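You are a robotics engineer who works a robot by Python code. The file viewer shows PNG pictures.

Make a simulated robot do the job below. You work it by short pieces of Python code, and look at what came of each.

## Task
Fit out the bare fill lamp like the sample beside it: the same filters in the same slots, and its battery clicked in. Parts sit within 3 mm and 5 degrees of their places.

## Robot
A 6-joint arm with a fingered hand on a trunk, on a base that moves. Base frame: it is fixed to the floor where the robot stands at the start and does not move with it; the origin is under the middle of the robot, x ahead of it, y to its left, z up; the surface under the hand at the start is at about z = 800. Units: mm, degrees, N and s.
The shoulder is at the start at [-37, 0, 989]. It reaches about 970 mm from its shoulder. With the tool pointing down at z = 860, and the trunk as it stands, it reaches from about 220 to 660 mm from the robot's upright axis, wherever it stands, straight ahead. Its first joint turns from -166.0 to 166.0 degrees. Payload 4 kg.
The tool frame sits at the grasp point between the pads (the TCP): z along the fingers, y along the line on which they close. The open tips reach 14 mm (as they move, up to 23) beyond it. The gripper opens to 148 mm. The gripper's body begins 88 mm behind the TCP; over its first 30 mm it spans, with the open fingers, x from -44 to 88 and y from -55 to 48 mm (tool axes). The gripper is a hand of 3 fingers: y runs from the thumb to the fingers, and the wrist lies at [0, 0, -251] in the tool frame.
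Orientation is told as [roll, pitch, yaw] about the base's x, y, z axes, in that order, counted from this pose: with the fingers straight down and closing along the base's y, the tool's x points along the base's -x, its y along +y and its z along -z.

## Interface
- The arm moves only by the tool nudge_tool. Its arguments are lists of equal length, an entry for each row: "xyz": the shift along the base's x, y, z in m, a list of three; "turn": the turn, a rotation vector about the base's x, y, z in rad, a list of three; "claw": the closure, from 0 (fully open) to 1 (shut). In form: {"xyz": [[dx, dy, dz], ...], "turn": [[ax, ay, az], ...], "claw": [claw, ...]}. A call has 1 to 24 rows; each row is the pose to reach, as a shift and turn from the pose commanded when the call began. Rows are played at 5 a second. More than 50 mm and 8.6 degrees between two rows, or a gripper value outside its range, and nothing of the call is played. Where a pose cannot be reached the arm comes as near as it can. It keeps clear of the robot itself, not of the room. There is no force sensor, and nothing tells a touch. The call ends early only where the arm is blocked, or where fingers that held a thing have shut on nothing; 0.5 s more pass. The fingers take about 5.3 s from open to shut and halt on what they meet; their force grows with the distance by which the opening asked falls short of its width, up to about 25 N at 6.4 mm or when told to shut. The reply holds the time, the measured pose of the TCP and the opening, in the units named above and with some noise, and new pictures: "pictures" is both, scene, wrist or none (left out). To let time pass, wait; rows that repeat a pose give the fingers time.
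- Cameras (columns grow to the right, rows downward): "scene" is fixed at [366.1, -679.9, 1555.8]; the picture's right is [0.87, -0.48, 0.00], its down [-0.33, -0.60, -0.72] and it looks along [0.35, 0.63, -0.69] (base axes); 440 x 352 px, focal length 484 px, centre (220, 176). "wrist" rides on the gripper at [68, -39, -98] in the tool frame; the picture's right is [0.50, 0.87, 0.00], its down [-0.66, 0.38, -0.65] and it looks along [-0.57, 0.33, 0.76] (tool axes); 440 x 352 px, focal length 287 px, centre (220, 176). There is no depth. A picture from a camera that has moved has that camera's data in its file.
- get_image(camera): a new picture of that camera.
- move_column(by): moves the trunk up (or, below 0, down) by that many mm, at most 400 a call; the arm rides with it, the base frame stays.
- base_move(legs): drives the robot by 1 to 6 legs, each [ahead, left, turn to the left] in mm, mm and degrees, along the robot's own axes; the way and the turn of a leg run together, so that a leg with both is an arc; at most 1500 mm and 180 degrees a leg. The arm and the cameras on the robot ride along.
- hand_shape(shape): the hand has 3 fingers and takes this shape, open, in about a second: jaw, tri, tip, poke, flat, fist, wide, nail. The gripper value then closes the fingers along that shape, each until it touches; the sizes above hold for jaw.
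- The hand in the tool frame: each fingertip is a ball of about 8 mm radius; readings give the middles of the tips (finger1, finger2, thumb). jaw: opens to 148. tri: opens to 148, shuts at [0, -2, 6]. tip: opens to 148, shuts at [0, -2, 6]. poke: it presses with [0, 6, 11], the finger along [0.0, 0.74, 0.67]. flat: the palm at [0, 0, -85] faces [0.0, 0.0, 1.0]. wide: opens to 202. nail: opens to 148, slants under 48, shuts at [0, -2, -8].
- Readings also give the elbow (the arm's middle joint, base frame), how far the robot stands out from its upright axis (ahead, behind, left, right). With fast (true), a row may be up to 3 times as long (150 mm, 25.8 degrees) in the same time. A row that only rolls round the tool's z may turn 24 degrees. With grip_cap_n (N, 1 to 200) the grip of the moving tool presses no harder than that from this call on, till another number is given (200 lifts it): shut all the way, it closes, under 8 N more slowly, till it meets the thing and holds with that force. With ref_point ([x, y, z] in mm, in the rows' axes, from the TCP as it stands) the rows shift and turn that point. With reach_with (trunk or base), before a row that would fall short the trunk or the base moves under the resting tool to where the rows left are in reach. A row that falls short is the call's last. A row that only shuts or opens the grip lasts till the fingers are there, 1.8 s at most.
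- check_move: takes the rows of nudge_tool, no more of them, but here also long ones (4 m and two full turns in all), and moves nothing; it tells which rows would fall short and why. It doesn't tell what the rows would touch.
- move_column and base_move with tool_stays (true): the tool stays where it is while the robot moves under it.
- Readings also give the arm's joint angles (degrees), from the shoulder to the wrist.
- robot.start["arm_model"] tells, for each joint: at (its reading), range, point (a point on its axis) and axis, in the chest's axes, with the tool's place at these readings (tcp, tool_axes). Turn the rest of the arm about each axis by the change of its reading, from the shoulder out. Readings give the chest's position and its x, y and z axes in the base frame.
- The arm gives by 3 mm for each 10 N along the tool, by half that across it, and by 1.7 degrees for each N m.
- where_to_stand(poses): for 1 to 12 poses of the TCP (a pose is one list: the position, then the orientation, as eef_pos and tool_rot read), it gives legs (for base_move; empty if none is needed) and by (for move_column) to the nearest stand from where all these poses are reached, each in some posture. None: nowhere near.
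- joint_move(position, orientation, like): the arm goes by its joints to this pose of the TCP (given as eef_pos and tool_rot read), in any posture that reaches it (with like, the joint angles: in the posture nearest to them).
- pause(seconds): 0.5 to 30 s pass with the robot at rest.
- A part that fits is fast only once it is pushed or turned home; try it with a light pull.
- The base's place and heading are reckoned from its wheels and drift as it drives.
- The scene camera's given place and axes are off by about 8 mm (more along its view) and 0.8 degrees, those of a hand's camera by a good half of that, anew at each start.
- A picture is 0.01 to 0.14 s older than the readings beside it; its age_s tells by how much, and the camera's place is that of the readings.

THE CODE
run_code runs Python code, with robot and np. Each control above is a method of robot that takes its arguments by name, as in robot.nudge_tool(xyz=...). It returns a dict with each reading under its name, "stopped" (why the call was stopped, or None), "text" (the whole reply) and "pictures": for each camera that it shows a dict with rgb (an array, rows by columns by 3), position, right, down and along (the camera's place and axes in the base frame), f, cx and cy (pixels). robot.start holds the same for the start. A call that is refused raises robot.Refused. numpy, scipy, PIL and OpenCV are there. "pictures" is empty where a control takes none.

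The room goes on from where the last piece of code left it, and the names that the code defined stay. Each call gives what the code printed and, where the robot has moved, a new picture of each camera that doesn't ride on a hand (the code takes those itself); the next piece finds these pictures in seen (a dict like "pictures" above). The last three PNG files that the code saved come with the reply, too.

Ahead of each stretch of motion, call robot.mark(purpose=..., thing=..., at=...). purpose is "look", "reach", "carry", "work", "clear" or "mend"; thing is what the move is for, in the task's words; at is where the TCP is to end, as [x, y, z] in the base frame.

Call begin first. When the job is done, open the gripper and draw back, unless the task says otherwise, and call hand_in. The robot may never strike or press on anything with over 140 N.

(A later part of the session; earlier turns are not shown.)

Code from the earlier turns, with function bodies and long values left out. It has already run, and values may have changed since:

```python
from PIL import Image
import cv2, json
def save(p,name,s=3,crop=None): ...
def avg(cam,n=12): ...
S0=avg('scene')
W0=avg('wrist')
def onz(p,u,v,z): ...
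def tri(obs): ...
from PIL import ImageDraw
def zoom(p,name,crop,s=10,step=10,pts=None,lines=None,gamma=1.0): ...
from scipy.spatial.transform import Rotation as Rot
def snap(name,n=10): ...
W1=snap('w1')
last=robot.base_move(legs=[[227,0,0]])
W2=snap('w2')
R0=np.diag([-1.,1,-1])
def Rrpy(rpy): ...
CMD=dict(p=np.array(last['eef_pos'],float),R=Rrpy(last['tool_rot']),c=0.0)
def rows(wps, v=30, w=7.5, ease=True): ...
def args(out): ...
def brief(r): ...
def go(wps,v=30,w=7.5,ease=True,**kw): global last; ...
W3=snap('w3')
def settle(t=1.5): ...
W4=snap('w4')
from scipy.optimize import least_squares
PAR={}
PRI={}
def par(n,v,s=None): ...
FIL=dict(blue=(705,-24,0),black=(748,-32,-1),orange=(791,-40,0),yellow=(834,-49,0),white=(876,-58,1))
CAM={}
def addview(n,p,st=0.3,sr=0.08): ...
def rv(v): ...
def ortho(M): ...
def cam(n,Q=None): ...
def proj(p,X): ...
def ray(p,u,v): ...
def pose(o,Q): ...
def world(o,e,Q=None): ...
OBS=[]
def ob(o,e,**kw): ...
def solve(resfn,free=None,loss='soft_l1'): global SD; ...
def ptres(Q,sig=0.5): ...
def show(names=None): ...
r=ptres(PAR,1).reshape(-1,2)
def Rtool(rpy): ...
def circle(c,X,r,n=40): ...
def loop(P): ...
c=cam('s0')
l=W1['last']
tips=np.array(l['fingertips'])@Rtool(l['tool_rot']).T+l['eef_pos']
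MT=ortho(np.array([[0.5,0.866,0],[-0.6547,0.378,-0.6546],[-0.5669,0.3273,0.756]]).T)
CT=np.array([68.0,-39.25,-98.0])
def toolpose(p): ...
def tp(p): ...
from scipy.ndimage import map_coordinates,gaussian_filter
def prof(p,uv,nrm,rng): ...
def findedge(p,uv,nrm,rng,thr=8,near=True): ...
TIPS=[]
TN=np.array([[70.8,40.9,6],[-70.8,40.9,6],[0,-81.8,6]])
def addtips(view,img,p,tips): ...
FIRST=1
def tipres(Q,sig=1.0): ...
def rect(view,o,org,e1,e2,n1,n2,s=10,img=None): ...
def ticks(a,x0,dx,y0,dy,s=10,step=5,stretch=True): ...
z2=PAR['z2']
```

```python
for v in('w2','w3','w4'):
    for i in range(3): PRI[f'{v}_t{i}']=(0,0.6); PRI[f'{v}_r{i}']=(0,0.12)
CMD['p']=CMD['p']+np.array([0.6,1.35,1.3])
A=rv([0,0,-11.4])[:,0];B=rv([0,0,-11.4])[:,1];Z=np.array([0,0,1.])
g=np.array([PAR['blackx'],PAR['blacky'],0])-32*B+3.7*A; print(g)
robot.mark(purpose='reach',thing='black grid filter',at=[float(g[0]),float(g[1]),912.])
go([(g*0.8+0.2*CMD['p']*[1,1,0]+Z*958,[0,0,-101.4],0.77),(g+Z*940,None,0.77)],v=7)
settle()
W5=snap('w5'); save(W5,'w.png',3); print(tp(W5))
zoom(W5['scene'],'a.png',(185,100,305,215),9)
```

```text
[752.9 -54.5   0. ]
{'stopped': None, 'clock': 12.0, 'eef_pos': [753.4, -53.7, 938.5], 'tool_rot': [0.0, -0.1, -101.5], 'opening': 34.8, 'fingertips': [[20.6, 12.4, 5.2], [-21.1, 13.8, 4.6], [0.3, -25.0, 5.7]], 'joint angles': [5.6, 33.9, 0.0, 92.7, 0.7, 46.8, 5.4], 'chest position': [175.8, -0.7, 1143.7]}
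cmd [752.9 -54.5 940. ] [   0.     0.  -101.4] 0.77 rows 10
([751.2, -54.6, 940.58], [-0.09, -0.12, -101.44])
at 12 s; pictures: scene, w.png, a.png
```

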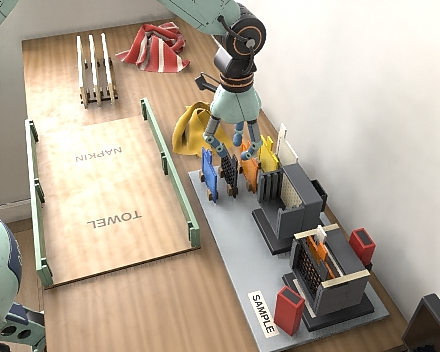

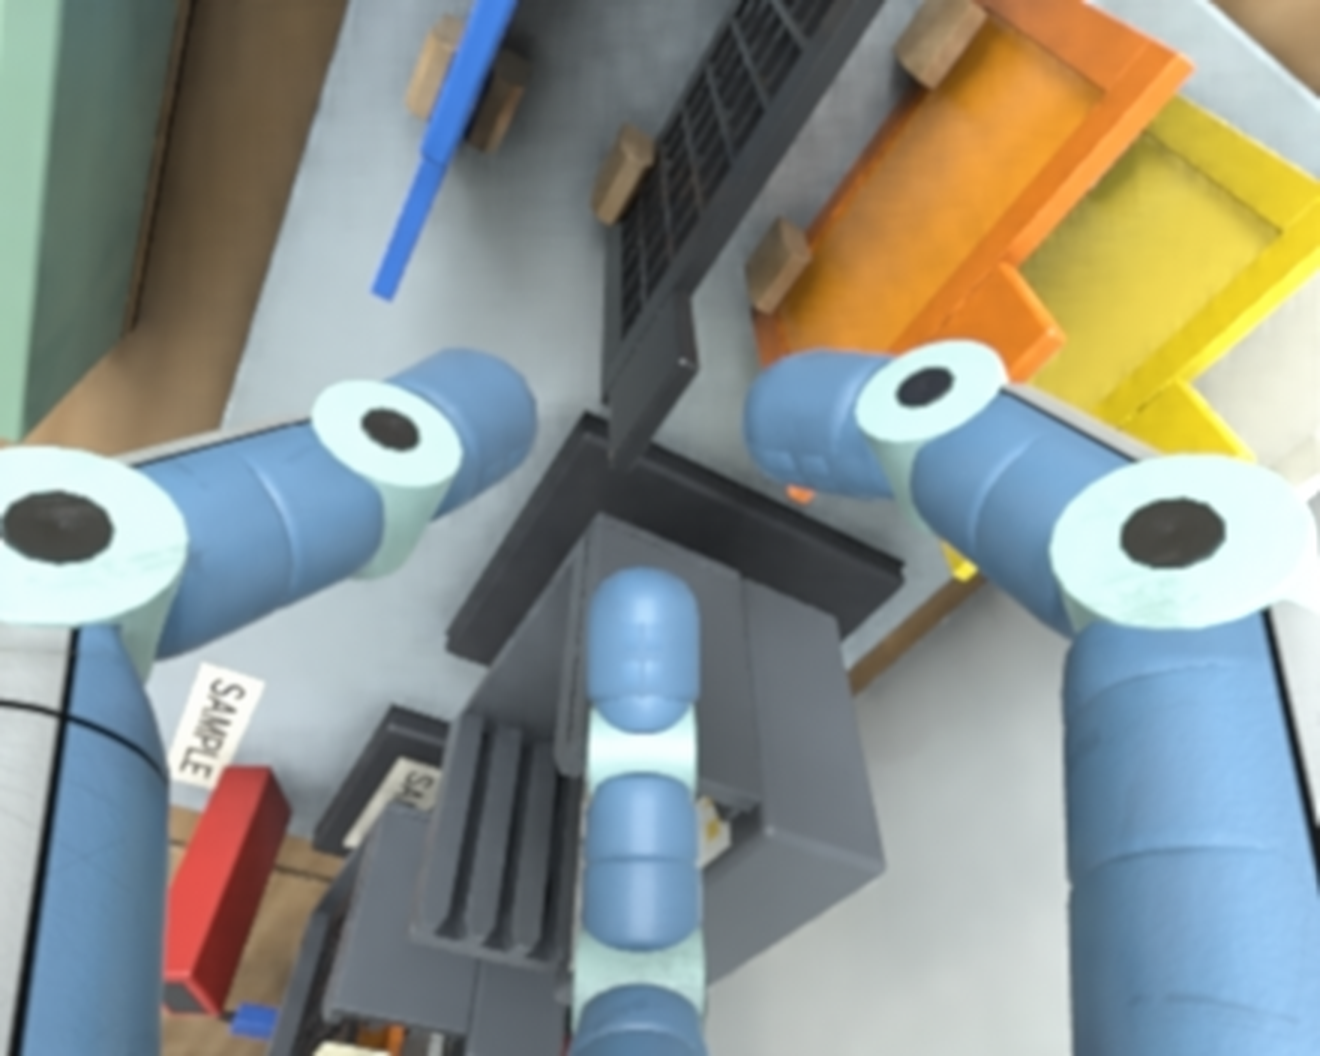

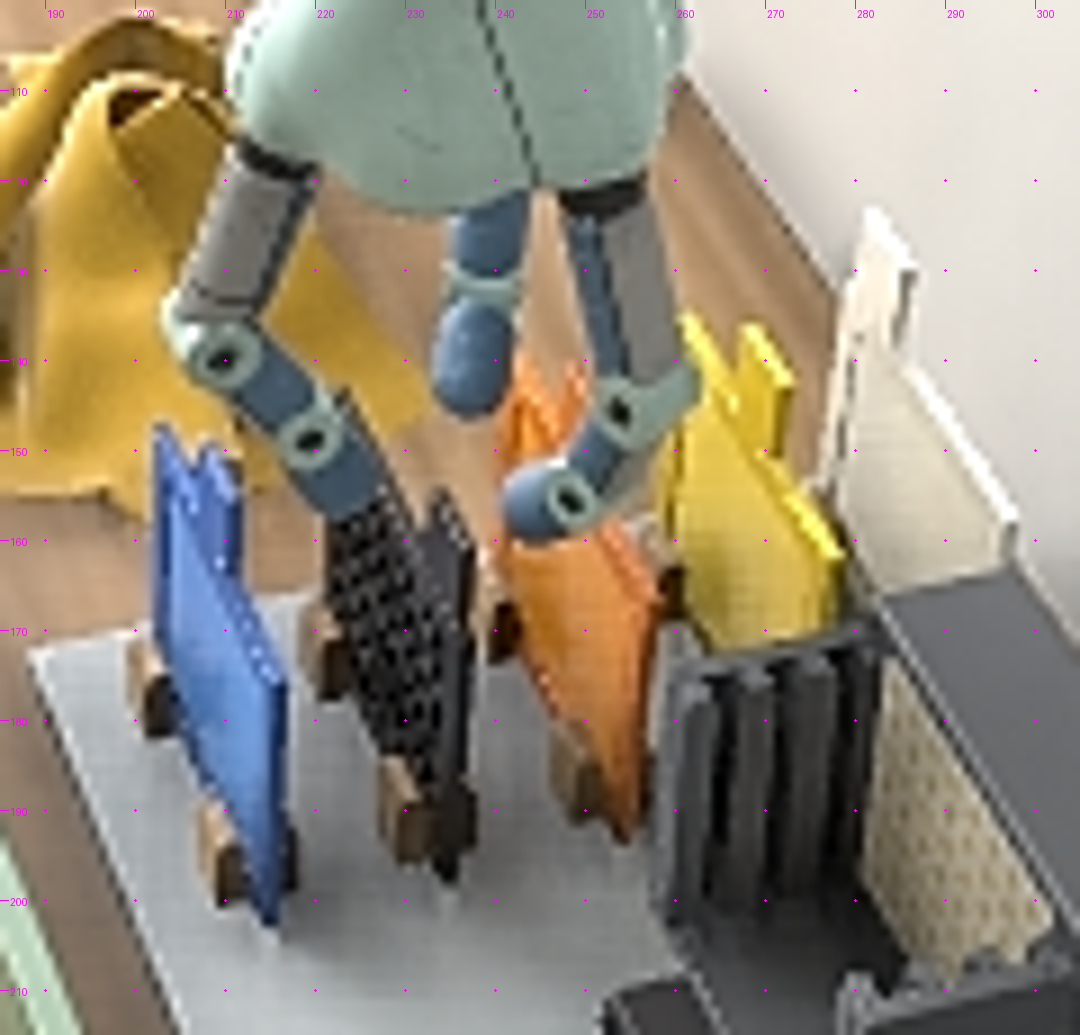

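```python
for n,v,s_ in (('s1',-36,1),('sp',14,0.5),('sw',5,1),('wr',42,1),('mw',8.5,1)): par(n,v,s_)
par('wi',48.8,1);par('zf',41,1)
def boxes(o,Q):
    g=lambda e:eval(e,{},Q)
    if o in('L','S'):
        q=Q;L,w,wi,wr,z0,z1,z2,zf=[q[k] for k in('L','w','wi','wr','z0','z1','z2','zf')]
        Bx=[[q['ba0'],q['ba1'],-q['bw'],q['bw'],0,q['bh']],[0,q['d'],-w,w,z0,z1],[-L,0,wi,w,z0,z2],[-L,0,-w,-wi,z0,z2],[-L,0,-wi,wi,z0,zf],[q['da'],0,-q['lw'],q['lw'],46,q['lz1']]]
        e=[-L]+[q['s1']+q['sp']*i+s*q['sw']/2 for i in range(3) for s in(-1,1)]+[0]
        for i in range(4):
            Bx+=[[e[2*i],e[2*i+1],wr,wi,zf,z2-4],[e[2*i],e[2*i+1],-wi,-wr,zf,z2-4]]
        return np.array(Bx)
    k=o.split('@')[0]
    t,W,H,tw=Q['t'],Q['W'],Q['H'],Q['tw'];b=FIL[k][2]*Q['tb']
    return np.array([[-t/2,t/2,-W/2,W/2,0,H],[-t/2,t/2,b-tw/2,b+tw/2,H,H+Q['th']]])
EDG=[(ax,i,j) for ax in range(3) for i in(0,1) for j in(0,1)]
def frac(e,t):
    ax,i,j=e;F=np.zeros((len(t),3));o=[k for k in range(3) if k!=ax];F[:,ax]=t;F[:,o[0]]=i;F[:,o[1]]=j;return F
def useedge(o,bi,e):
    ax,i,j=e
    if o in('L','S'):
        if bi>=6: return ax==2 and j==(bi%2) and not(bi<8 and i==0) and not(bi>=12 and i==1)
        if bi==5: return (ax==2 and i==0) or (ax==1 and i==0 and j==1)
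        if bi==4: return e==(1,0,0)
        if bi in(2,3): return not(ax in(1,2) and i==1)
        return True
    return not(bi==1 and ax in(0,1) and j==0)
def occluded(c,X,objs,Q):
    occ=np.zeros(len(X),bool)
    for o in objs:
        R,t=pose(o,Q);Xl=(X-t)@R;cl=(c['position']-t)@R;D=cl-Xl;D[np.abs(D)<1e-9]=1e-9
        for b in boxes(o,Q):
            lo=b[0::2]+0.05;hi=b[1::2]-0.05
            t1=(lo-Xl)/D;t2=(hi-Xl)/D;tn=np.minimum(t1,t2).max(1);tf=np.maximum(t1,t2).min(1)
            occ|=(tf>np.maximum(tn,0))&(tn<1)
    return occ
def fmask(p,grow=3):
    a=p['rgb'].astype(float);r,g,b=a[...,0],a[...,1],a[...,2]
    m=((b>r*1.28+4)&(b<r*2.0)&(b<g*1.42))|((g>r*1.07+3)&(g>b))|((g>240)&(b>240)&(r<g-12))
    m=cv2.morphologyEx(m.astype(np.uint8),cv2.MORPH_OPEN,np.ones((4,4),np.uint8))
    m=cv2.morphologyEx(m,cv2.MORPH_CLOSE,np.ones((7,7),np.uint8))
    from scipy.ndimage import binary_fill_holes
    return cv2.dilate(m,cv2.getStructuringElement(cv2.MORPH_ELLIPSE,(2*grow+1,)*2))>0
EO={}
def measure(key,view,img,objs,rng=2,occ=None,sil_only=True,step=2.5,thr=8):
    c=cam(view);m=img.get('mask');m=fmask(img) if m is None else m;out=[]
    for o in objs:
        R,t=pose(o,PAR);cl=(c['position']-t)@R;BI=[];FF=[];UV=[];NN=[];WW=[]
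        for bi,b in enumerate(boxes(o,PAR)):
            lo,hi=b[0::2],b[1::2]
            for e in EDG:
                if not useedge(o,bi,e): continue
                ax,i,j=e;oo=[k for k in range(3) if k!=ax]
                vis=[(cl[k]>hi[k]) if s else (cl[k]<lo[k]) for k,s in zip(oo,(i,j))]
                if sum(vis)==0 or (sil_only and sum(vis)==2 and not(o in('L','S') and bi>=5)): continue
                E=t+(lo+frac(e,np.array([0,1.]))*(hi-lo))@R.T
                if ((E-c['position'])@c['along']).min()<20: continue
                P=proj(c,E);Ln=np.linalg.norm(P[1]-P[0])
                if Ln<4.5: continue
                n=max(1,int((Ln-4)/step));tt=(2+(np.arange(n)+.5)/n*(Ln-4))/Ln;F=frac(e,tt);X=t+(lo+F*(hi-lo))@R.T;uv=proj(c,X)
                k=(uv[:,0]>3)&(uv[:,0]<437)&(uv[:,1]>3)&(uv[:,1]<349)&~occluded(c,X,occ or objs,PAR)
                k[k]=~m[uv[k,1].astype(int),uv[k,0].astype(int)]
                if not k.any(): continue
                d=(P[1]-P[0])/Ln;nr=np.tile([-d[1],d[0]],(k.sum(),1))
                off,mag=findedge(img,uv[k],nr,rng,thr);ok=~np.isnan(off)
                if not ok.any(): continue
                BI+=[bi]*ok.sum();FF.append(F[k][ok]);UV.append((uv[k]+nr*off[:,None])[ok]);NN.append(nr[ok]);WW.append(np.full(ok.sum(),min(1,np.sqrt(6/ok.sum()))))
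        if BI: out.append((view,o,np.array(BI),np.vstack(FF),np.vstack(UV),np.vstack(NN),np.concatenate(WW)))
    EO[key]=out
def edgeres(Q,keys=None,sig=0.35,raw=False):
    cs={};ps={};out=[]
    for key in keys or EO:
        for v,o,BI,F,UV,N,Wt in EO[key]:
            if v not in cs: cs[v]=cam(v,Q)
            if o not in ps: ps[o]=(*pose(o,Q),boxes(o,Q))
            R,t,b=ps[o];b=b[BI];X=t+(b[:,0::2]+F*(b[:,1::2]-b[:,0::2]))@R.T
            r=((proj(cs[v],X)-UV)*N).sum(1)
            if not raw: r=r/sig; r=np.sign(r)*np.sqrt(2*np.log1p(r*r/2))*Wt
            out.append(r)
    return np.concatenate(out)
def wire(view,objs,occ=None):
    c=cam(view);Ls=[]
    for o in objs:
        R,t=pose(o,PAR)
        for bi,b in enumerate(boxes(o,PAR)):
            lo,hi=b[0::2],b[1::2]
            for e in EDG:
                X=t+(lo+frac(e,np.linspace(0,1,30))*(hi-lo))@R.T;k=~occluded(c,X,occ or objs,PAR)&((X-c['position'])@c['along']>20);P=proj(c,X)
                Ls+=[(P[i],P[i+1]) for i in range(29) if k[i] and k[i+1]]
    return Ls
addview('w5',W5,0.6,0.12)
ob('L','ba0,bw,0',w5=(585/3,411/3));ob('L','ba0,-bw,0',w5=(446/3,633/3));ob('L','d,w,z1',w5=(887/3,867/3));ob('L','0,w,z1',w5=(769/3,829/3))
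ob('blue','t/2,-W/2,H',w5=(392/3,302/3));ob('orange','t/2,W/2,H',w5=(1195/3,67/3));ob('orange','t/2,tw/2,H+th',w5=(1066/3,338/3));ob('black','t/2,-tb+tw/2,H+th',w5=(699/3,367/3))
solve(lambda Q:np.concatenate([ptres(Q),tipres(Q)]))
ALL=['L']+list(FIL)
S0['mask']=np.zeros((352,440),bool)
for rng in (2,1.5):
    for v in('s0','w0','w2','w3','w4','w5'): measure(v,v,CAM[v],ALL,rng)
    solve(lambda Q:np.concatenate([ptres(Q,1.0),tipres(Q),edgeres(Q)]))
show()
for k in EO: r=edgeres(PAR,[k],raw=True); print(k,len(r),np.median(np.abs(r)).round(2))
zoom(W5,'a.png',(0,0,440,352),3,step=20,lines=wire('w5',ALL))
Image.fromarray((W5['rgb']*(1-0.6*fmask(W5)[...,None])).astype(np.uint8)).save('b.png')
```

```text
wt0=1.94±0.32; wr0=-0.05±0.07; st0=0.16±1.89; sr0=0.17±0.09; wt1=-4.13±0.40; wr1=0.31±0.11; st1=-1.87±1.33; sr1=0.21±0.12; wt2=7.33±0.59; wr2=-0.12±0.11; st2=-1.49±2.32; sr2=0.31±0.11; wf=0.001±0.00; sf=-0.000±0.00; wk=0.001±0.00; sk=0.000±0.00; zm=812.88±0.90; Lx=795.97±0.60; Ly=-189.77±0.53; Lyaw=-11.54±0.15; ba0=-54.76±0.34; ba1=69.08±0.44; bw=57.12±0.18; bh=8.66±0.32; d=33.93±0.32; w=53.90±0.15; z0=38.74±0.24; z1=119.27±0.38; z2=112.23±0.36; L=45.99±0.32; zf=41.01±1.00; wi=48.42±0.17; lw=40.86±0.13; lz1=116.90±0.38; db=9.83±0.11; dz=9.29±0.20; dz0=109.30±0.64; da=-1.09±0.29; W=94.22±0.26; H=79.25±0.30; t=3.73±0.06; tw=22.65±0.10; th=23.19±0.12; tb=32.09±0.13; bluex=711.60±0.49; bluey=-13.73±0.43; blueyaw=-11.33±0.16; bluetilt=2.11±0.08; blackx=755.43±0.51; blacky=-22.30±0.47; blackyaw=-11.65±0.16; blacktilt=1.95±0.09; orangex=799.06±0.57; orangey=-31.45±0.51; orangeyaw=-11.76±0.17; orangetilt=1.99±0.11; yellowx=842.47±0.71; yellowy=-40.45±0.58; yellowyaw=-11.32±0.21; yellowtilt=1.89±0.24; whitex=886.00±0.83; whitey=-48.48±0.67; whiteyaw=-11.50±0.27; whitetilt=2.47±0.28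; w2_t0=0.30±0.44; w2_r0=0.01±0.08; w2_t1=0.62±0.47; w2_r1=-0.00±0.07; w2_t2=-0.18±0.40; w2_r2=0.02±0.07; w3_t0=-0.01±0.36; w3_r0=-0.16±0.07; w3_t1=0.01±0.38; w3_r1=0.02±0.07; w3_t2=-0.44±0.33; w3_r2=-0.07±0.06; w4_t0=-0.61±0.36; w4_r0=-0.09±0.07; w4_t1=0.30±0.38; w4_r1=-0.06±0.07; w4_t2=0.28±0.32; w4_r2=0.03±0.06; w0_t0=1.00±1.02; w0_r0=0.09±0.10; w0_t1=-3.20±1.18; w0_r1=-0.04±0.13; w0_t2=-0.01±1.03; w0_r2=0.22±0.10; rtip=8.40±0.28; s1=-36.18±0.31; sp=13.88±0.07; sw=4.56±0.09; wr=41.97±0.14; mw=8.50±1.00; w5_t0=-0.11±0.38; w5_r0=0.07±0.07; w5_t1=-0.37±0.40; w5_r1=-0.05±0.07; w5_t2=0.35±0.36; w5_r2=-0.01±0.06
s0 367 0.17
w0 438 0.23
w2 627 0.23
w3 710 0.13
w4 610 0.12
w5 828 0.12
at 12 s; pictures: a.png, b.png
```

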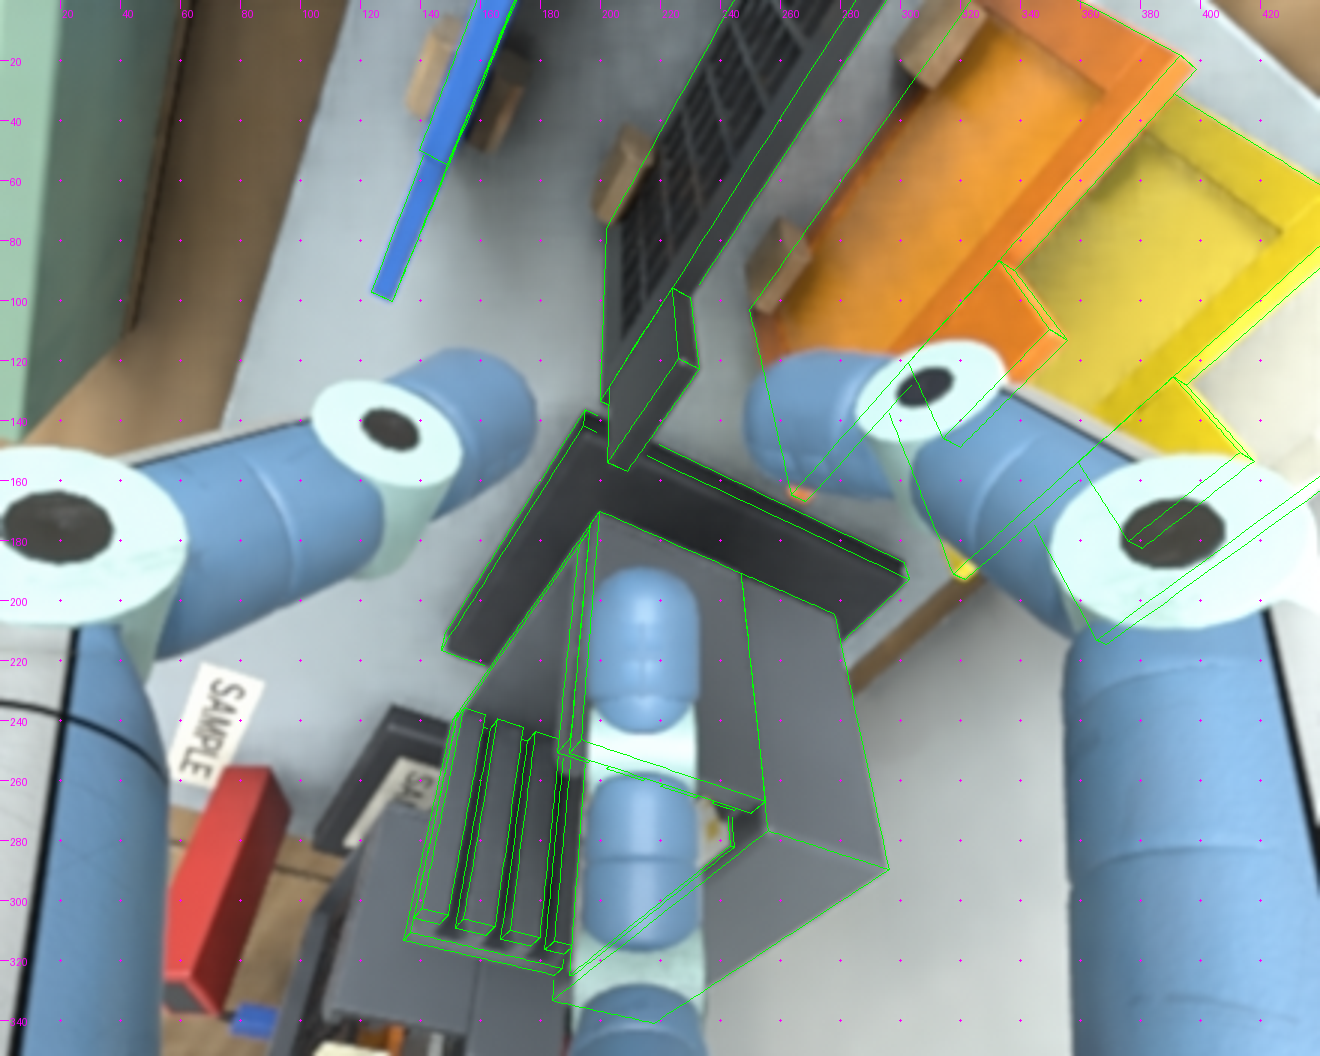

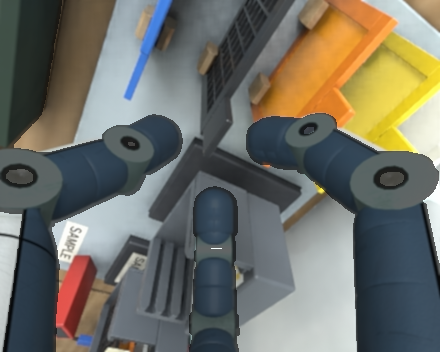

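```python
def truetool(v,Q=None):
    Q=Q or PAR;p=CAM[v];M=rv([Q[f'{v}_r{i}'] for i in range(3)])@p['M'];c=p['position']+[Q[f'{v}_t{i}'] for i in range(3)]
    Rt=M@MT.T;return Rt,c-Rt@CT
def ttp(v):
    Rt,t=truetool(v); return np.round(t,2).tolist(),np.round(Rot.from_matrix(Rt@R0).as_euler('xyz',degrees=True),2).tolist()
for v in('w2','w3','w4','w5'): print(v,ttp(v))
# check of the mount with the present fingertips
FIRST=0;n0=len(TIPS);r_=25.0
addtips('w5',W5,W5,np.array([[r_*.866,r_/2,5.3],[-r_*.866,r_/2,5.3],[0,-r_,5.3]]));print(tipres(PAR)[-sum(len(t[2]) for t in TIPS[n0:]):],[len(t[2]) for t in TIPS[n0:]])
Rt,t=toolpose(W5);Q2=dict(PAR);Q2.update({f'w5_{a}{i}':0 for a in 'tr' for i in range(3)})
zoom(W5,'a.png',(110,90,320,260),6,lines=sum([loop(circle(cam('w5',Q2),T[1],8.4)) for T in TIPS[n0:]],[]))
Rt,t=truetool('w5')
zoom(W5['scene'],'b.png',(200,120,270,180),14,lines=sum([loop(circle(cam('s0'),t+Rt@T,8.4)) for T in np.array([[r_*.866,r_/2,5.3],[-r_*.866,r_/2,5.3],[0,-r_,5.3]])],[]))
print(Rt.T@(world('black','0,-tb,H+th')-t))
```

```text
w2 ([620.08, -115.57, 1088.33], [0.06, 0.03, -0.03])
w3 ([681.05, -93.02, 1045.15], [-0.19, 0.15, -50.21])
w4 ([733.28, -64.68, 991.51], [-0.06, -0.15, -101.02])
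w5 ([751.16, -54.85, 940.86], [-0.05, -0.04, -101.45])
[ 0.4  0.3  0.4  0.5  0.7  0.8  0.9  1.   1.2  1.5  1.8  0.3  0.1  0.1
  0.  -0.2 -0.1 -0.2 -0.2 -0.2 -0.1  0.   0.   0.3  0.4  1.6  1.4  1.
  0.8  0.7  0.7  0.5  0.4  0.4  0.1 -0. ] [11, 14, 11]
[ 0.7  1.1 25.6]
at 12 s; pictures: a.png, b.png
```

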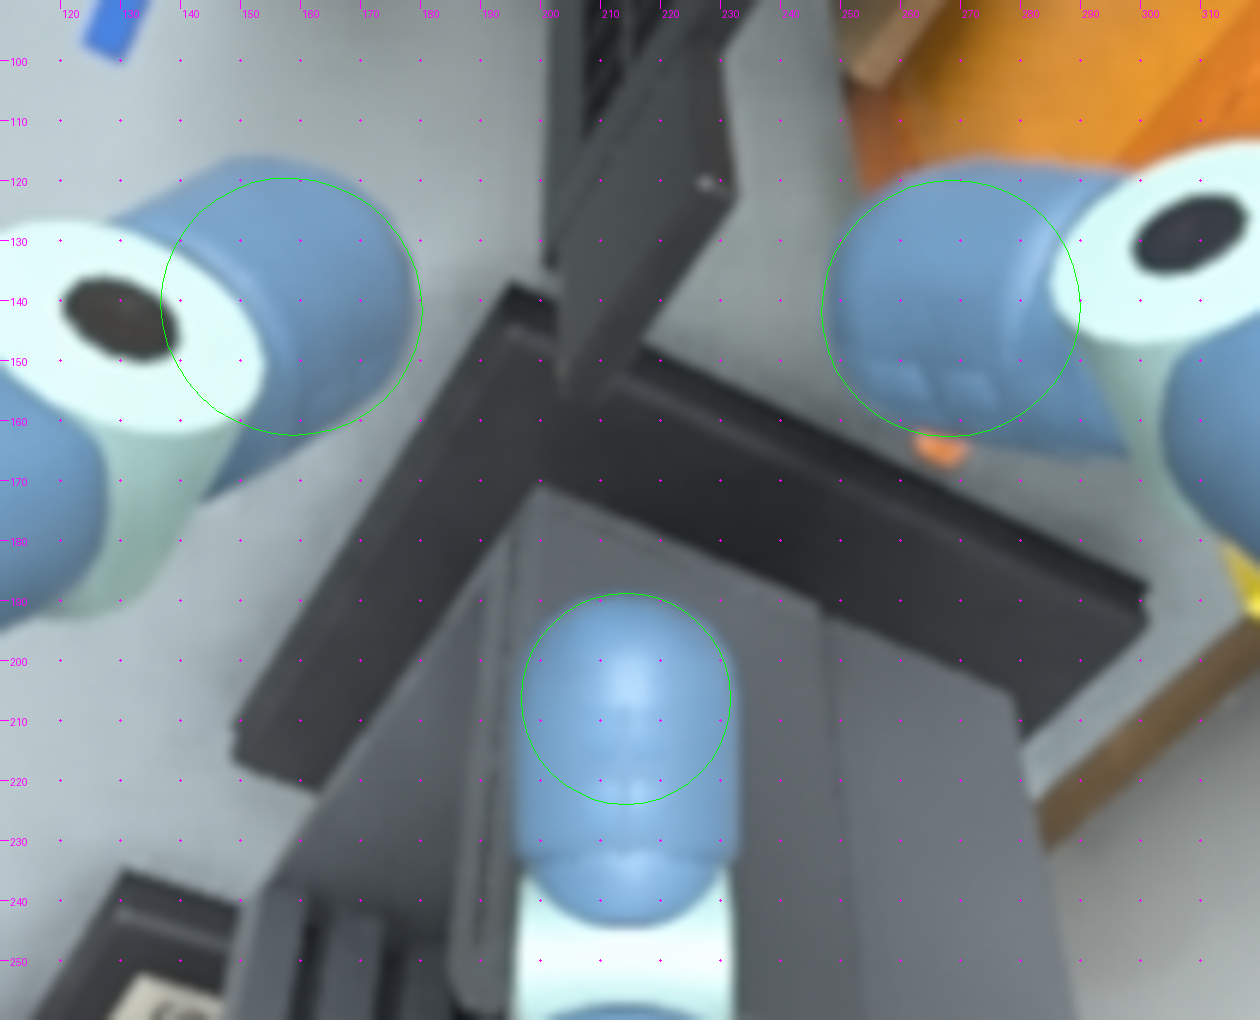

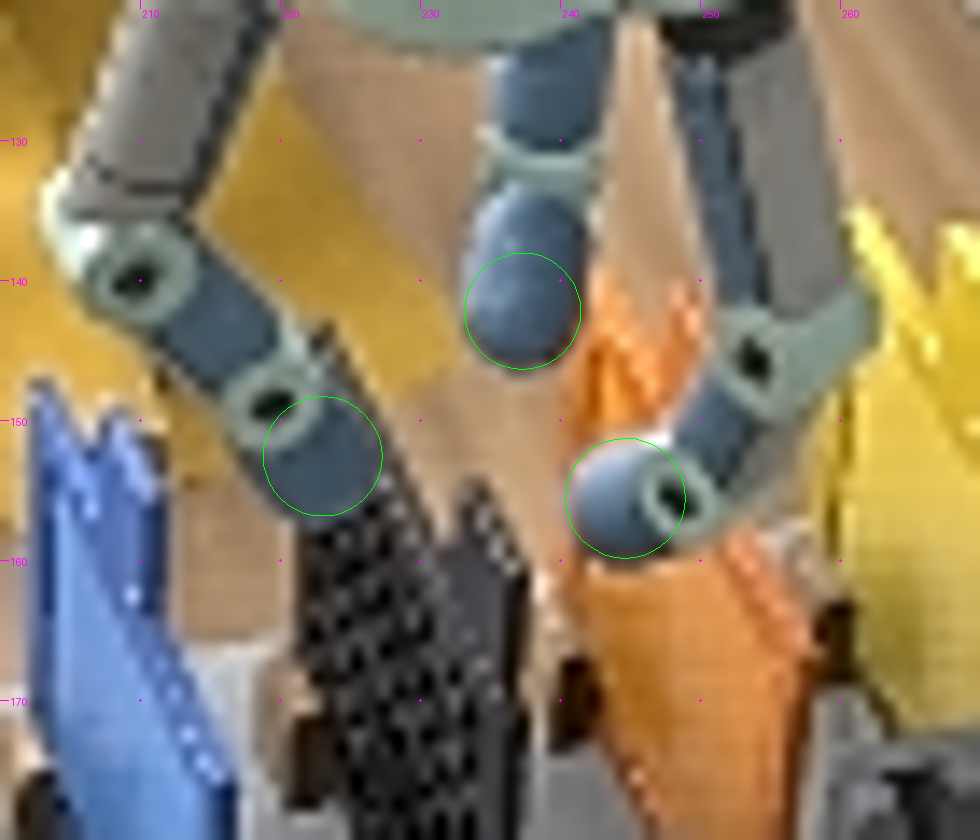

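```python
CMD['p']=CMD['p']+np.array([-1.5,-0.2,0.6])
A=rv([0,0,-11.55])[:,0];B=rv([0,0,-11.55])[:,1]
g=np.array([PAR['blackx'],PAR['blacky'],0])-PAR['tb']*B+4.2*A; print(g)
go([(g+Z*910.5,[0,0,-101.55],0.77)],v=8)
def grip(c,n=1,**kw):
    global last
    last=robot.nudge_tool(xyz=[[0,0,0]]*n,turn=[[0,0,0]]*n,claw=[c]*n,**kw); CMD['c']=c; brief(last)
grip(1.0,2,grip_cap_n=18)
settle()
W6=snap('w6'); save(W6,'w.png',3); print(tp(W6))
zoom(W6['scene'],'a.png',(185,100,305,215),9)
```

```text
[753.1 -54.6   0. ]
{'stopped': None, 'clock': 13.3, 'eef_pos': [753.6, -54.2, 909.5], 'tool_rot': [0.0, -0.1, -101.5], 'opening': 34.8, 'fingertips': [[20.6, 12.4, 5.2], [-21.7, 12.7, 5.0], [0.3, -25.0, 5.7]], 'joint angles': [5.6, 37.0, 0.0, 92.7, 0.8, 43.7, 5.4], 'chest position': [175.9, -0.7, 1143.7]}
cmd [753.1 -54.6 910.5] [   0.     0.  -101.5] 0.77 rows 5
{'stopped': None, 'clock': 15.3, 'eef_pos': [753.4, -54.2, 909.6], 'tool_rot': [-0.1, -0.1, -101.5], 'opening': 8.8, 'fingertips': [[5.7, 6.1, 2.5], [-6.4, 6.3, 2.5], [0.0, -7.6, 5.1]], 'joint angles': [5.6, 37.0, 0.0, 92.7, 0.8, 43.7, 5.4], 'chest position': [175.8, -0.7, 1143.7]}
([753.04, -54.62, 911.16], [-0.16, -0.14, -101.47])
at 15 s; pictures: scene, w.png, a.png
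```

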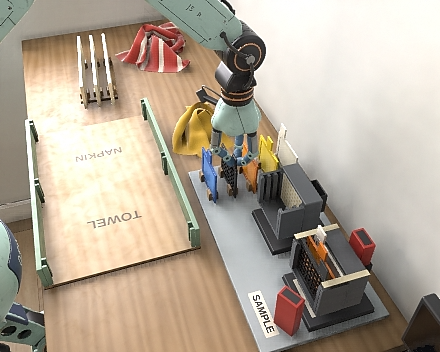

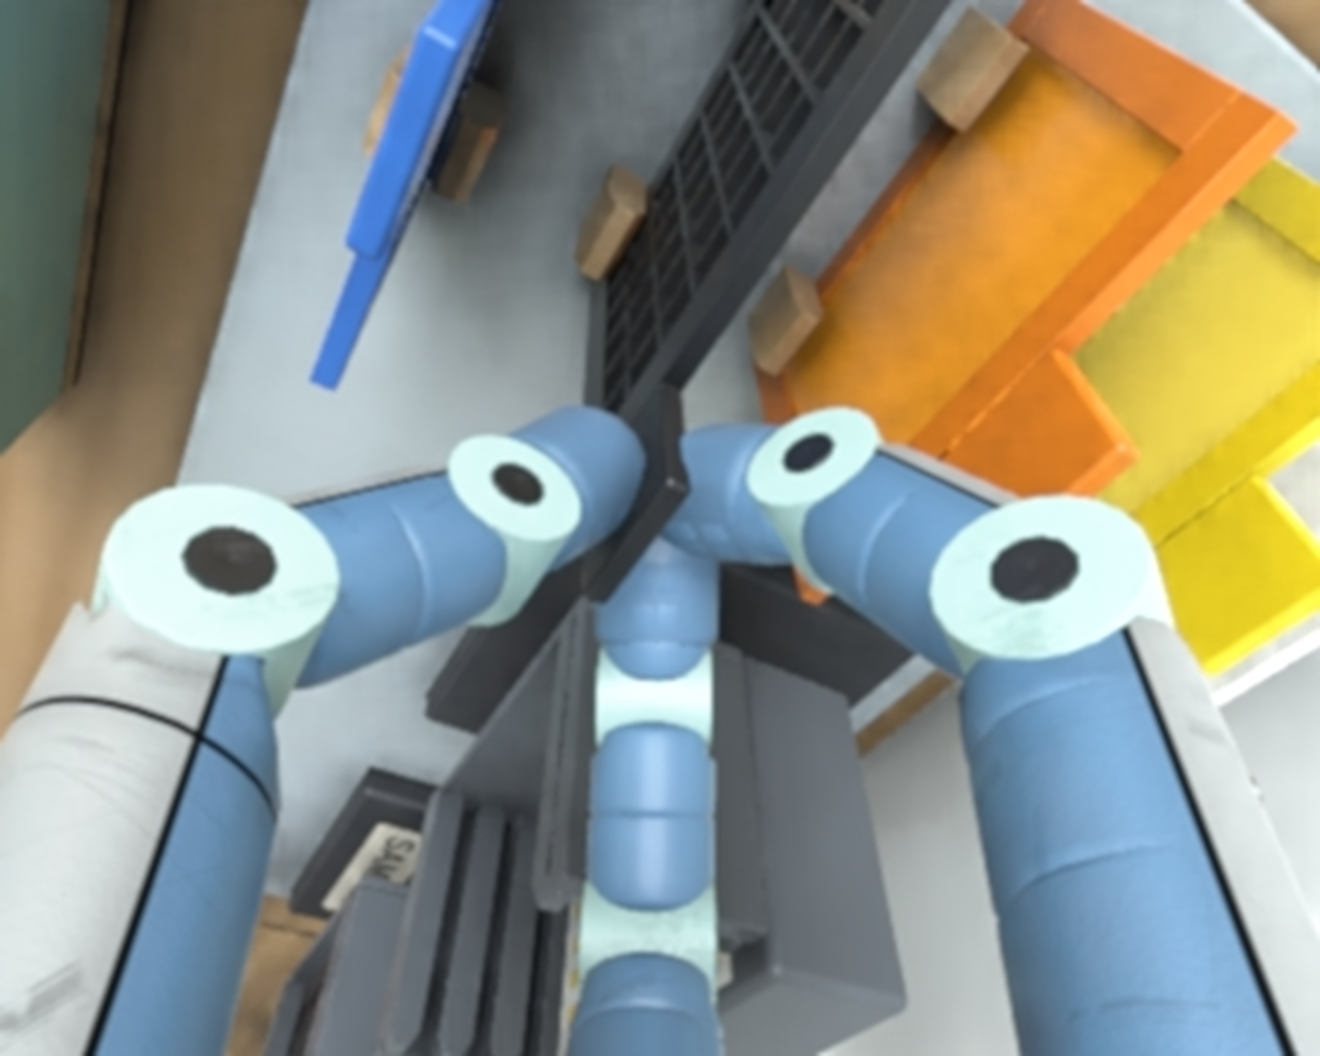

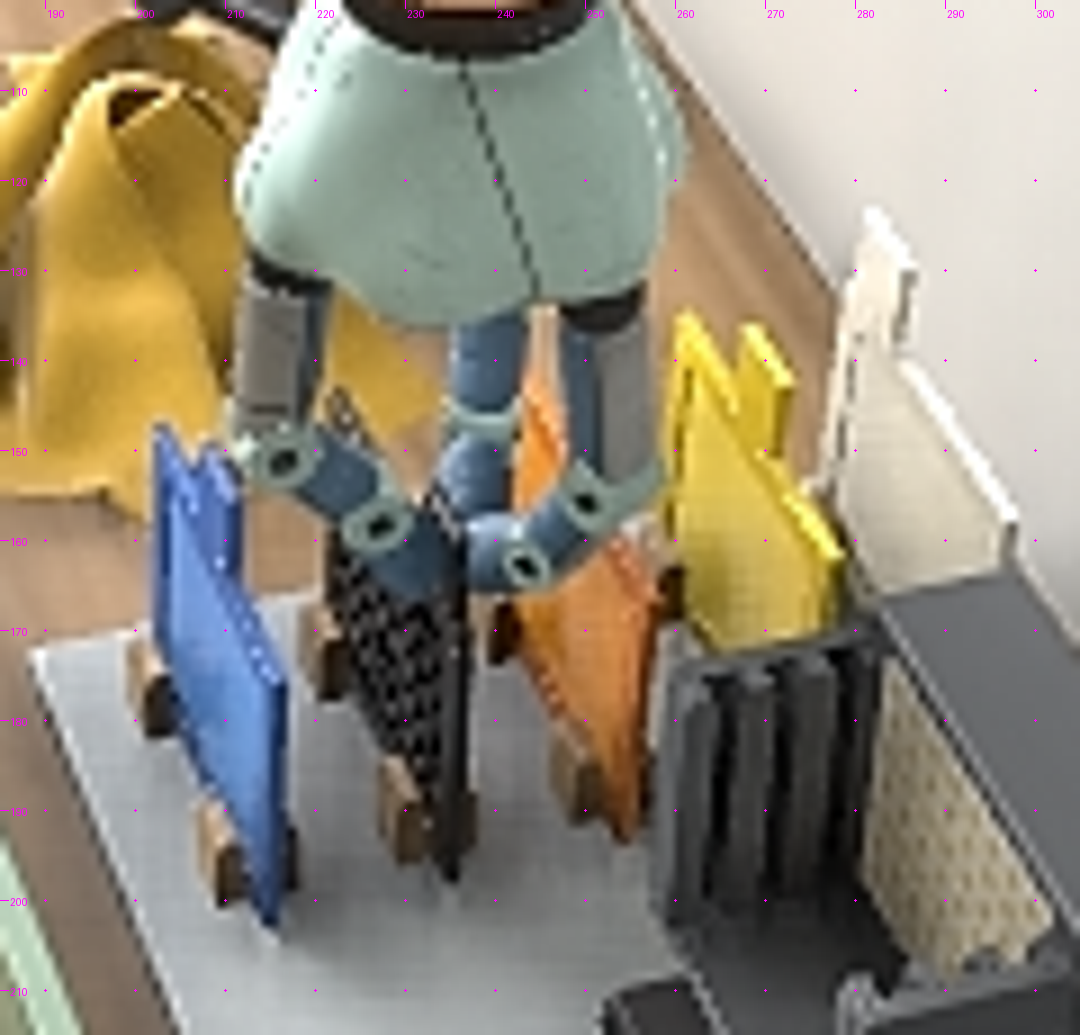

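```python
slot=lambda i:np.array([PAR['Lx'],PAR['Ly'],0])+A*(PAR['s1']+PAR['sp']*i)
tgt=slot(0)-PAR['tb']*B+A*1+Z*952
robot.mark(purpose='carry',thing='black grid filter',at=[float(x) for x in tgt])
p=CMD['p']
go([(p+Z*25-A*1.5,None,None),(p+Z*65,None,None)],v=10)
settle(1)
W7=snap('w7'); save(W7,'w.png',3); print(tp(W7))
zoom(W7['scene'],'a.png',(185,100,305,215),9)
```

```text
{'stopped': None, 'clock': 17.3, 'eef_pos': [753.8, -53.5, 973.9], 'tool_rot': [0.0, -0.1, -101.5], 'opening': 8.7, 'fingertips': [[5.7, 6.1, 2.5], [-6.4, 6.3, 2.5], [0.0, -7.6, 5.1]], 'joint angles': [5.6, 31.0, 0.0, 91.3, 0.7, 51.0, 5.5], 'chest position': [175.8, -0.7, 1143.7]}
cmd [753.1 -54.6 975.5] [   0.     0.  -101.5] 1.0 rows 8
([753.76, -53.83, 975.65], [0.05, -0.09, -101.5])
at 17 s; pictures: scene, w.png, a.png
```

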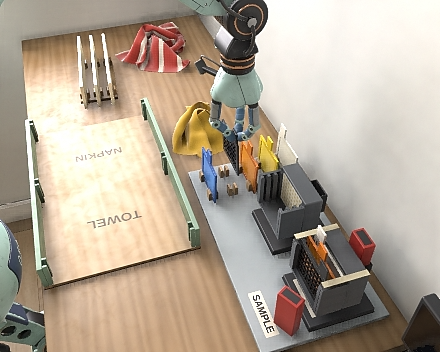

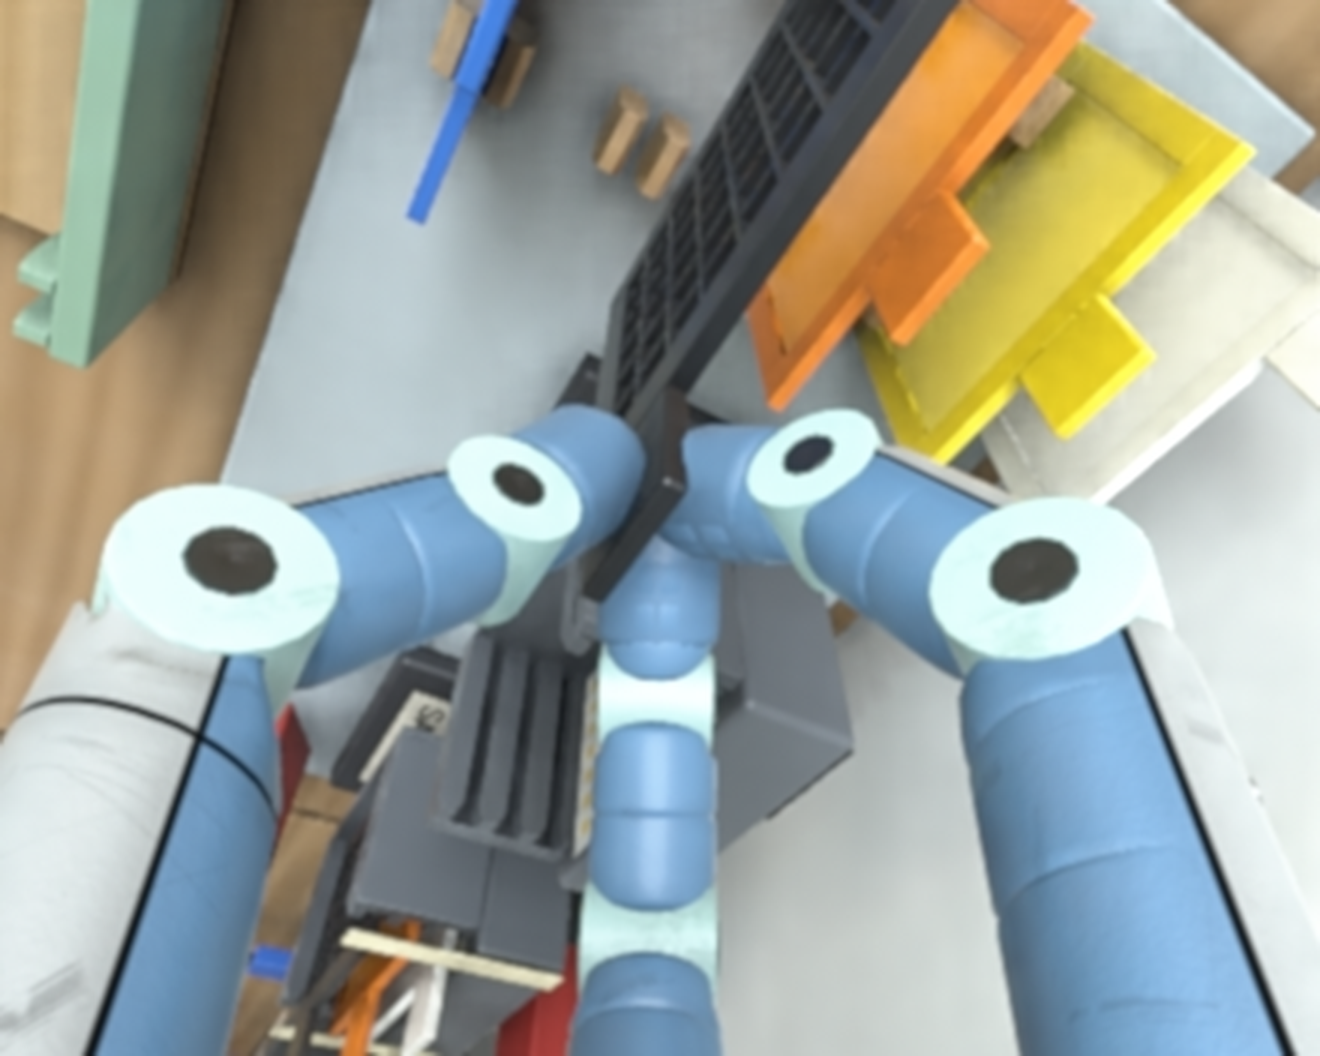

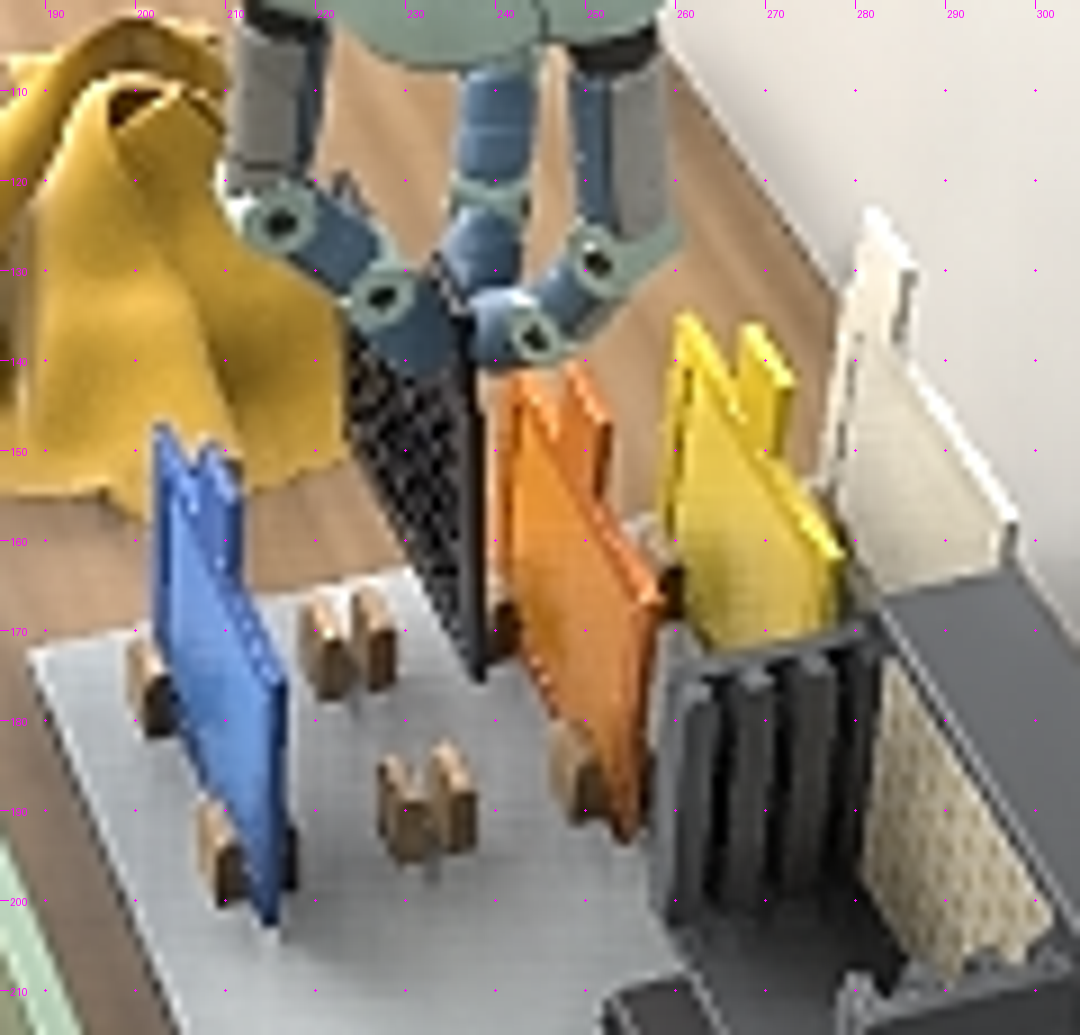

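```python
RL=rv([0,0,-11.55])
def pose(o,Q):
    if '@' in o: return RL@rv([Q[o+'r0'],Q[o+'r1'],Q[o+'r2']]),np.array([Q[o+'x'],Q[o+'y'],Q[o+'z']])
    if o in('L','S'): return rv([0,0,Q[o+'yaw']]),np.array([Q[o+'x'],Q[o+'y'],Q['zm']])
    return rv([0,0,Q[o+'yaw']])@rv([0,Q[o+'tilt'],0]),np.array([Q[o+'x'],Q[o+'y'],Q['zm']])
def setpose(o,R,t,st=10,sr=8):
    r=np.degrees(Rot.from_matrix(RL.T@R).as_rotvec())
    for i in range(3): par(o+'xyz'[i],t[i],st);par(o+f'r{i}',r[i],sr)
on=lambda o:[o+k for k in('x','y','z','r0','r1','r2')]
vn=lambda v:[f'{v}_{a}{i}' for a in'tr' for i in range(3)]
def smask(p,v):
    # hand in the scene picture: colour mask near the hand
    Rt,t=truetool(v);c=cam('s0');m=np.zeros((352,440),np.uint8)
    pts=[circle(c,t+Rt@[0,0,z],r) for z,r in((-110,60),(-45,55),(0,22))]
    cv2.fillConvexPoly(m,cv2.convexHull(np.vstack(pts).astype(np.int32)),1)
    a=p['rgb'].astype(float);r,g,b=a[...,0],a[...,1],a[...,2]
    f=(((b>r*1.25+3)&(g>r*1.12))|((g>r*1.06+2)&(g>b)))&(m>0)
    f=cv2.morphologyEx(f.astype(np.uint8),cv2.MORPH_OPEN,np.ones((2,2),np.uint8))
    return cv2.dilate(cv2.morphologyEx(f,cv2.MORPH_CLOSE,np.ones((4,4),np.uint8)),np.ones((3,3),np.uint8))>0
def regview(v,p,static,occ):
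    if v not in CAM: addview(v,p,0.7,0.12)
    for rng in(3,1.5):
        measure(v,v,p,static,rng,occ=occ);solve(lambda Q:edgeres(Q,[v]),vn(v))
    r=edgeres(PAR,[v],raw=True);print(v,'static',len(r),np.median(np.abs(r)).round(2),'tool',ttp(v),'cmd',CMD['p'])
def fitheld(o,v,occ,rngs=(4,2.5,1.5,1.5),scene=True):
    p=CAM[v];p['scene']['mask']=smask(p['scene'],v);keys=[v,o+'w']+([o+'s'] if scene else [])
    for rng in rngs:
        measure(o+'w',v,p,[o],rng,occ=occ,thr=5)
        if scene: measure(o+'s','s0',p['scene'],[o],max(1.2,rng/2),occ=occ,step=1.5)
        solve(lambda Q:edgeres(Q,keys,sig=max(0.35,rng/4)),on(o)+vn(v))
    for k in keys[1:]: r=edgeres(PAR,[k],raw=True);print(k,len(r),np.median(np.abs(r)).round(2))
    report(o,v)
def report(o,v):
    R,t=pose(o,PAR);Rl,tl=pose('L',PAR);Rt,tt=truetool(v)
    with np.printoptions(precision=2):
        print(o,'in lamp',Rl.T@(t-tl),np.degrees(Rot.from_matrix(Rl.T@R).as_rotvec()),'sd',np.array([SD.get(n,0) for n in on(o)]))
        print('  in tool',Rt.T@(t-tt),np.degrees(Rot.from_matrix(np.array([[0,1,0],[1,0,0],[0,0,-1]])@Rt.T@R).as_rotvec()),'tool',ttp(v))
def inhand(o,v):
    R,t=pose(o,PAR);Rt,tt=truetool(v);return Rt.T@R,Rt.T@(t-tt)
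def carrypose(o2,v2,o,v):
    Rh,th=inhand(o,v);Rt,tt=truetool(v2);setpose(o2,Rt@Rh,tt+Rt@th)
addview('w7',W7,0.7,0.12)
Rt,tt=truetool('w7');R=RL@rv([0,-1.5,0]);setpose('black@7',R,tt+Rt@[0,-0.8,-4.5]-R@[0,-32,102.4])
ST=['L','blue','orange','yellow','white']
regview('w7',W7,ST,ST+['black@7']);fitheld('black@7','w7',ST+['black@7'])
zoom(W7,'a.png',(150,0,340,220),5,lines=wire('w7',['black@7']),gamma=0.7)
zoom(W7['scene'],'b.png',(200,110,270,185),12,lines=wire('s0',['black@7']),gamma=0.7)
```

```text
Traceback (most recent call last):
  File "code23", line 44, in <module>
    Rt,tt=truetool('w7');R=RL@rv([0,-1.5,0]);setpose('black@7',R,tt+Rt@[0,-0.8,-4.5]-R@[0,-32,102.4])
          ~~~~~~~~^^^^^^
  File "code20", line 3, in truetool
    Q=Q or PAR;p=CAM[v];M=rv([Q[f'{v}_r{i}'] for i in range(3)])@p['M'];c=p['position']+[Q[f'{v}_t{i}'] for i in range(3)]
                                                                 ~^^^^^
KeyError: 'M'
at 17 s; pictures: none, as the robot has not moved
```

```python
def addview(n,p,st=0.7,sr=0.12):
    CAM[n]=p; p['M']=ortho(np.stack([p['right'],p['down'],p['along']],1)); p['cmd']=dict(CMD)
    for i in range(3): par(f'{n}_t{i}',0,st); par(f'{n}_r{i}',0,sr)
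addview('w7',W7)
Rt,tt=truetool('w7');R=RL@rv([0,-1.5,0]);setpose('black@7',R,tt+Rt@[0,-0.8,-4.5]-R@[0,-32,102.4])
ST=['L','blue','orange','yellow','white']
regview('w7',W7,ST,ST+['black@7']);fitheld('black@7','w7',ST+['black@7'])
zoom(W7,'a.png',(150,0,340,220),5,lines=wire('w7',['black@7']),gamma=0.7)
zoom(W7['scene'],'b.png',(200,110,270,185),12,lines=wire('s0',['black@7']),gamma=0.7)
```

```text
w7 static 558 0.13 tool ([752.51, -54.11, 975.14], [-0.01, -0.1, -101.41]) cmd [753.1 -54.6 975.5]
black@7w 126 0.11
black@7s 48 0.14
black@7 in lamp [-67.84 161.29  64.81] [ 3.41 -2.1   1.6 ] sd [0.18 0.57 0.76 0.41 0.11 0.18]
  in tool [37.23  2.   97.38] [ 3.5  -2.12  1.47] tool ([752.5, -54.11, 975.14], [-0.01, -0.1, -101.41])
at 17 s; pictures: a.png, b.png
```

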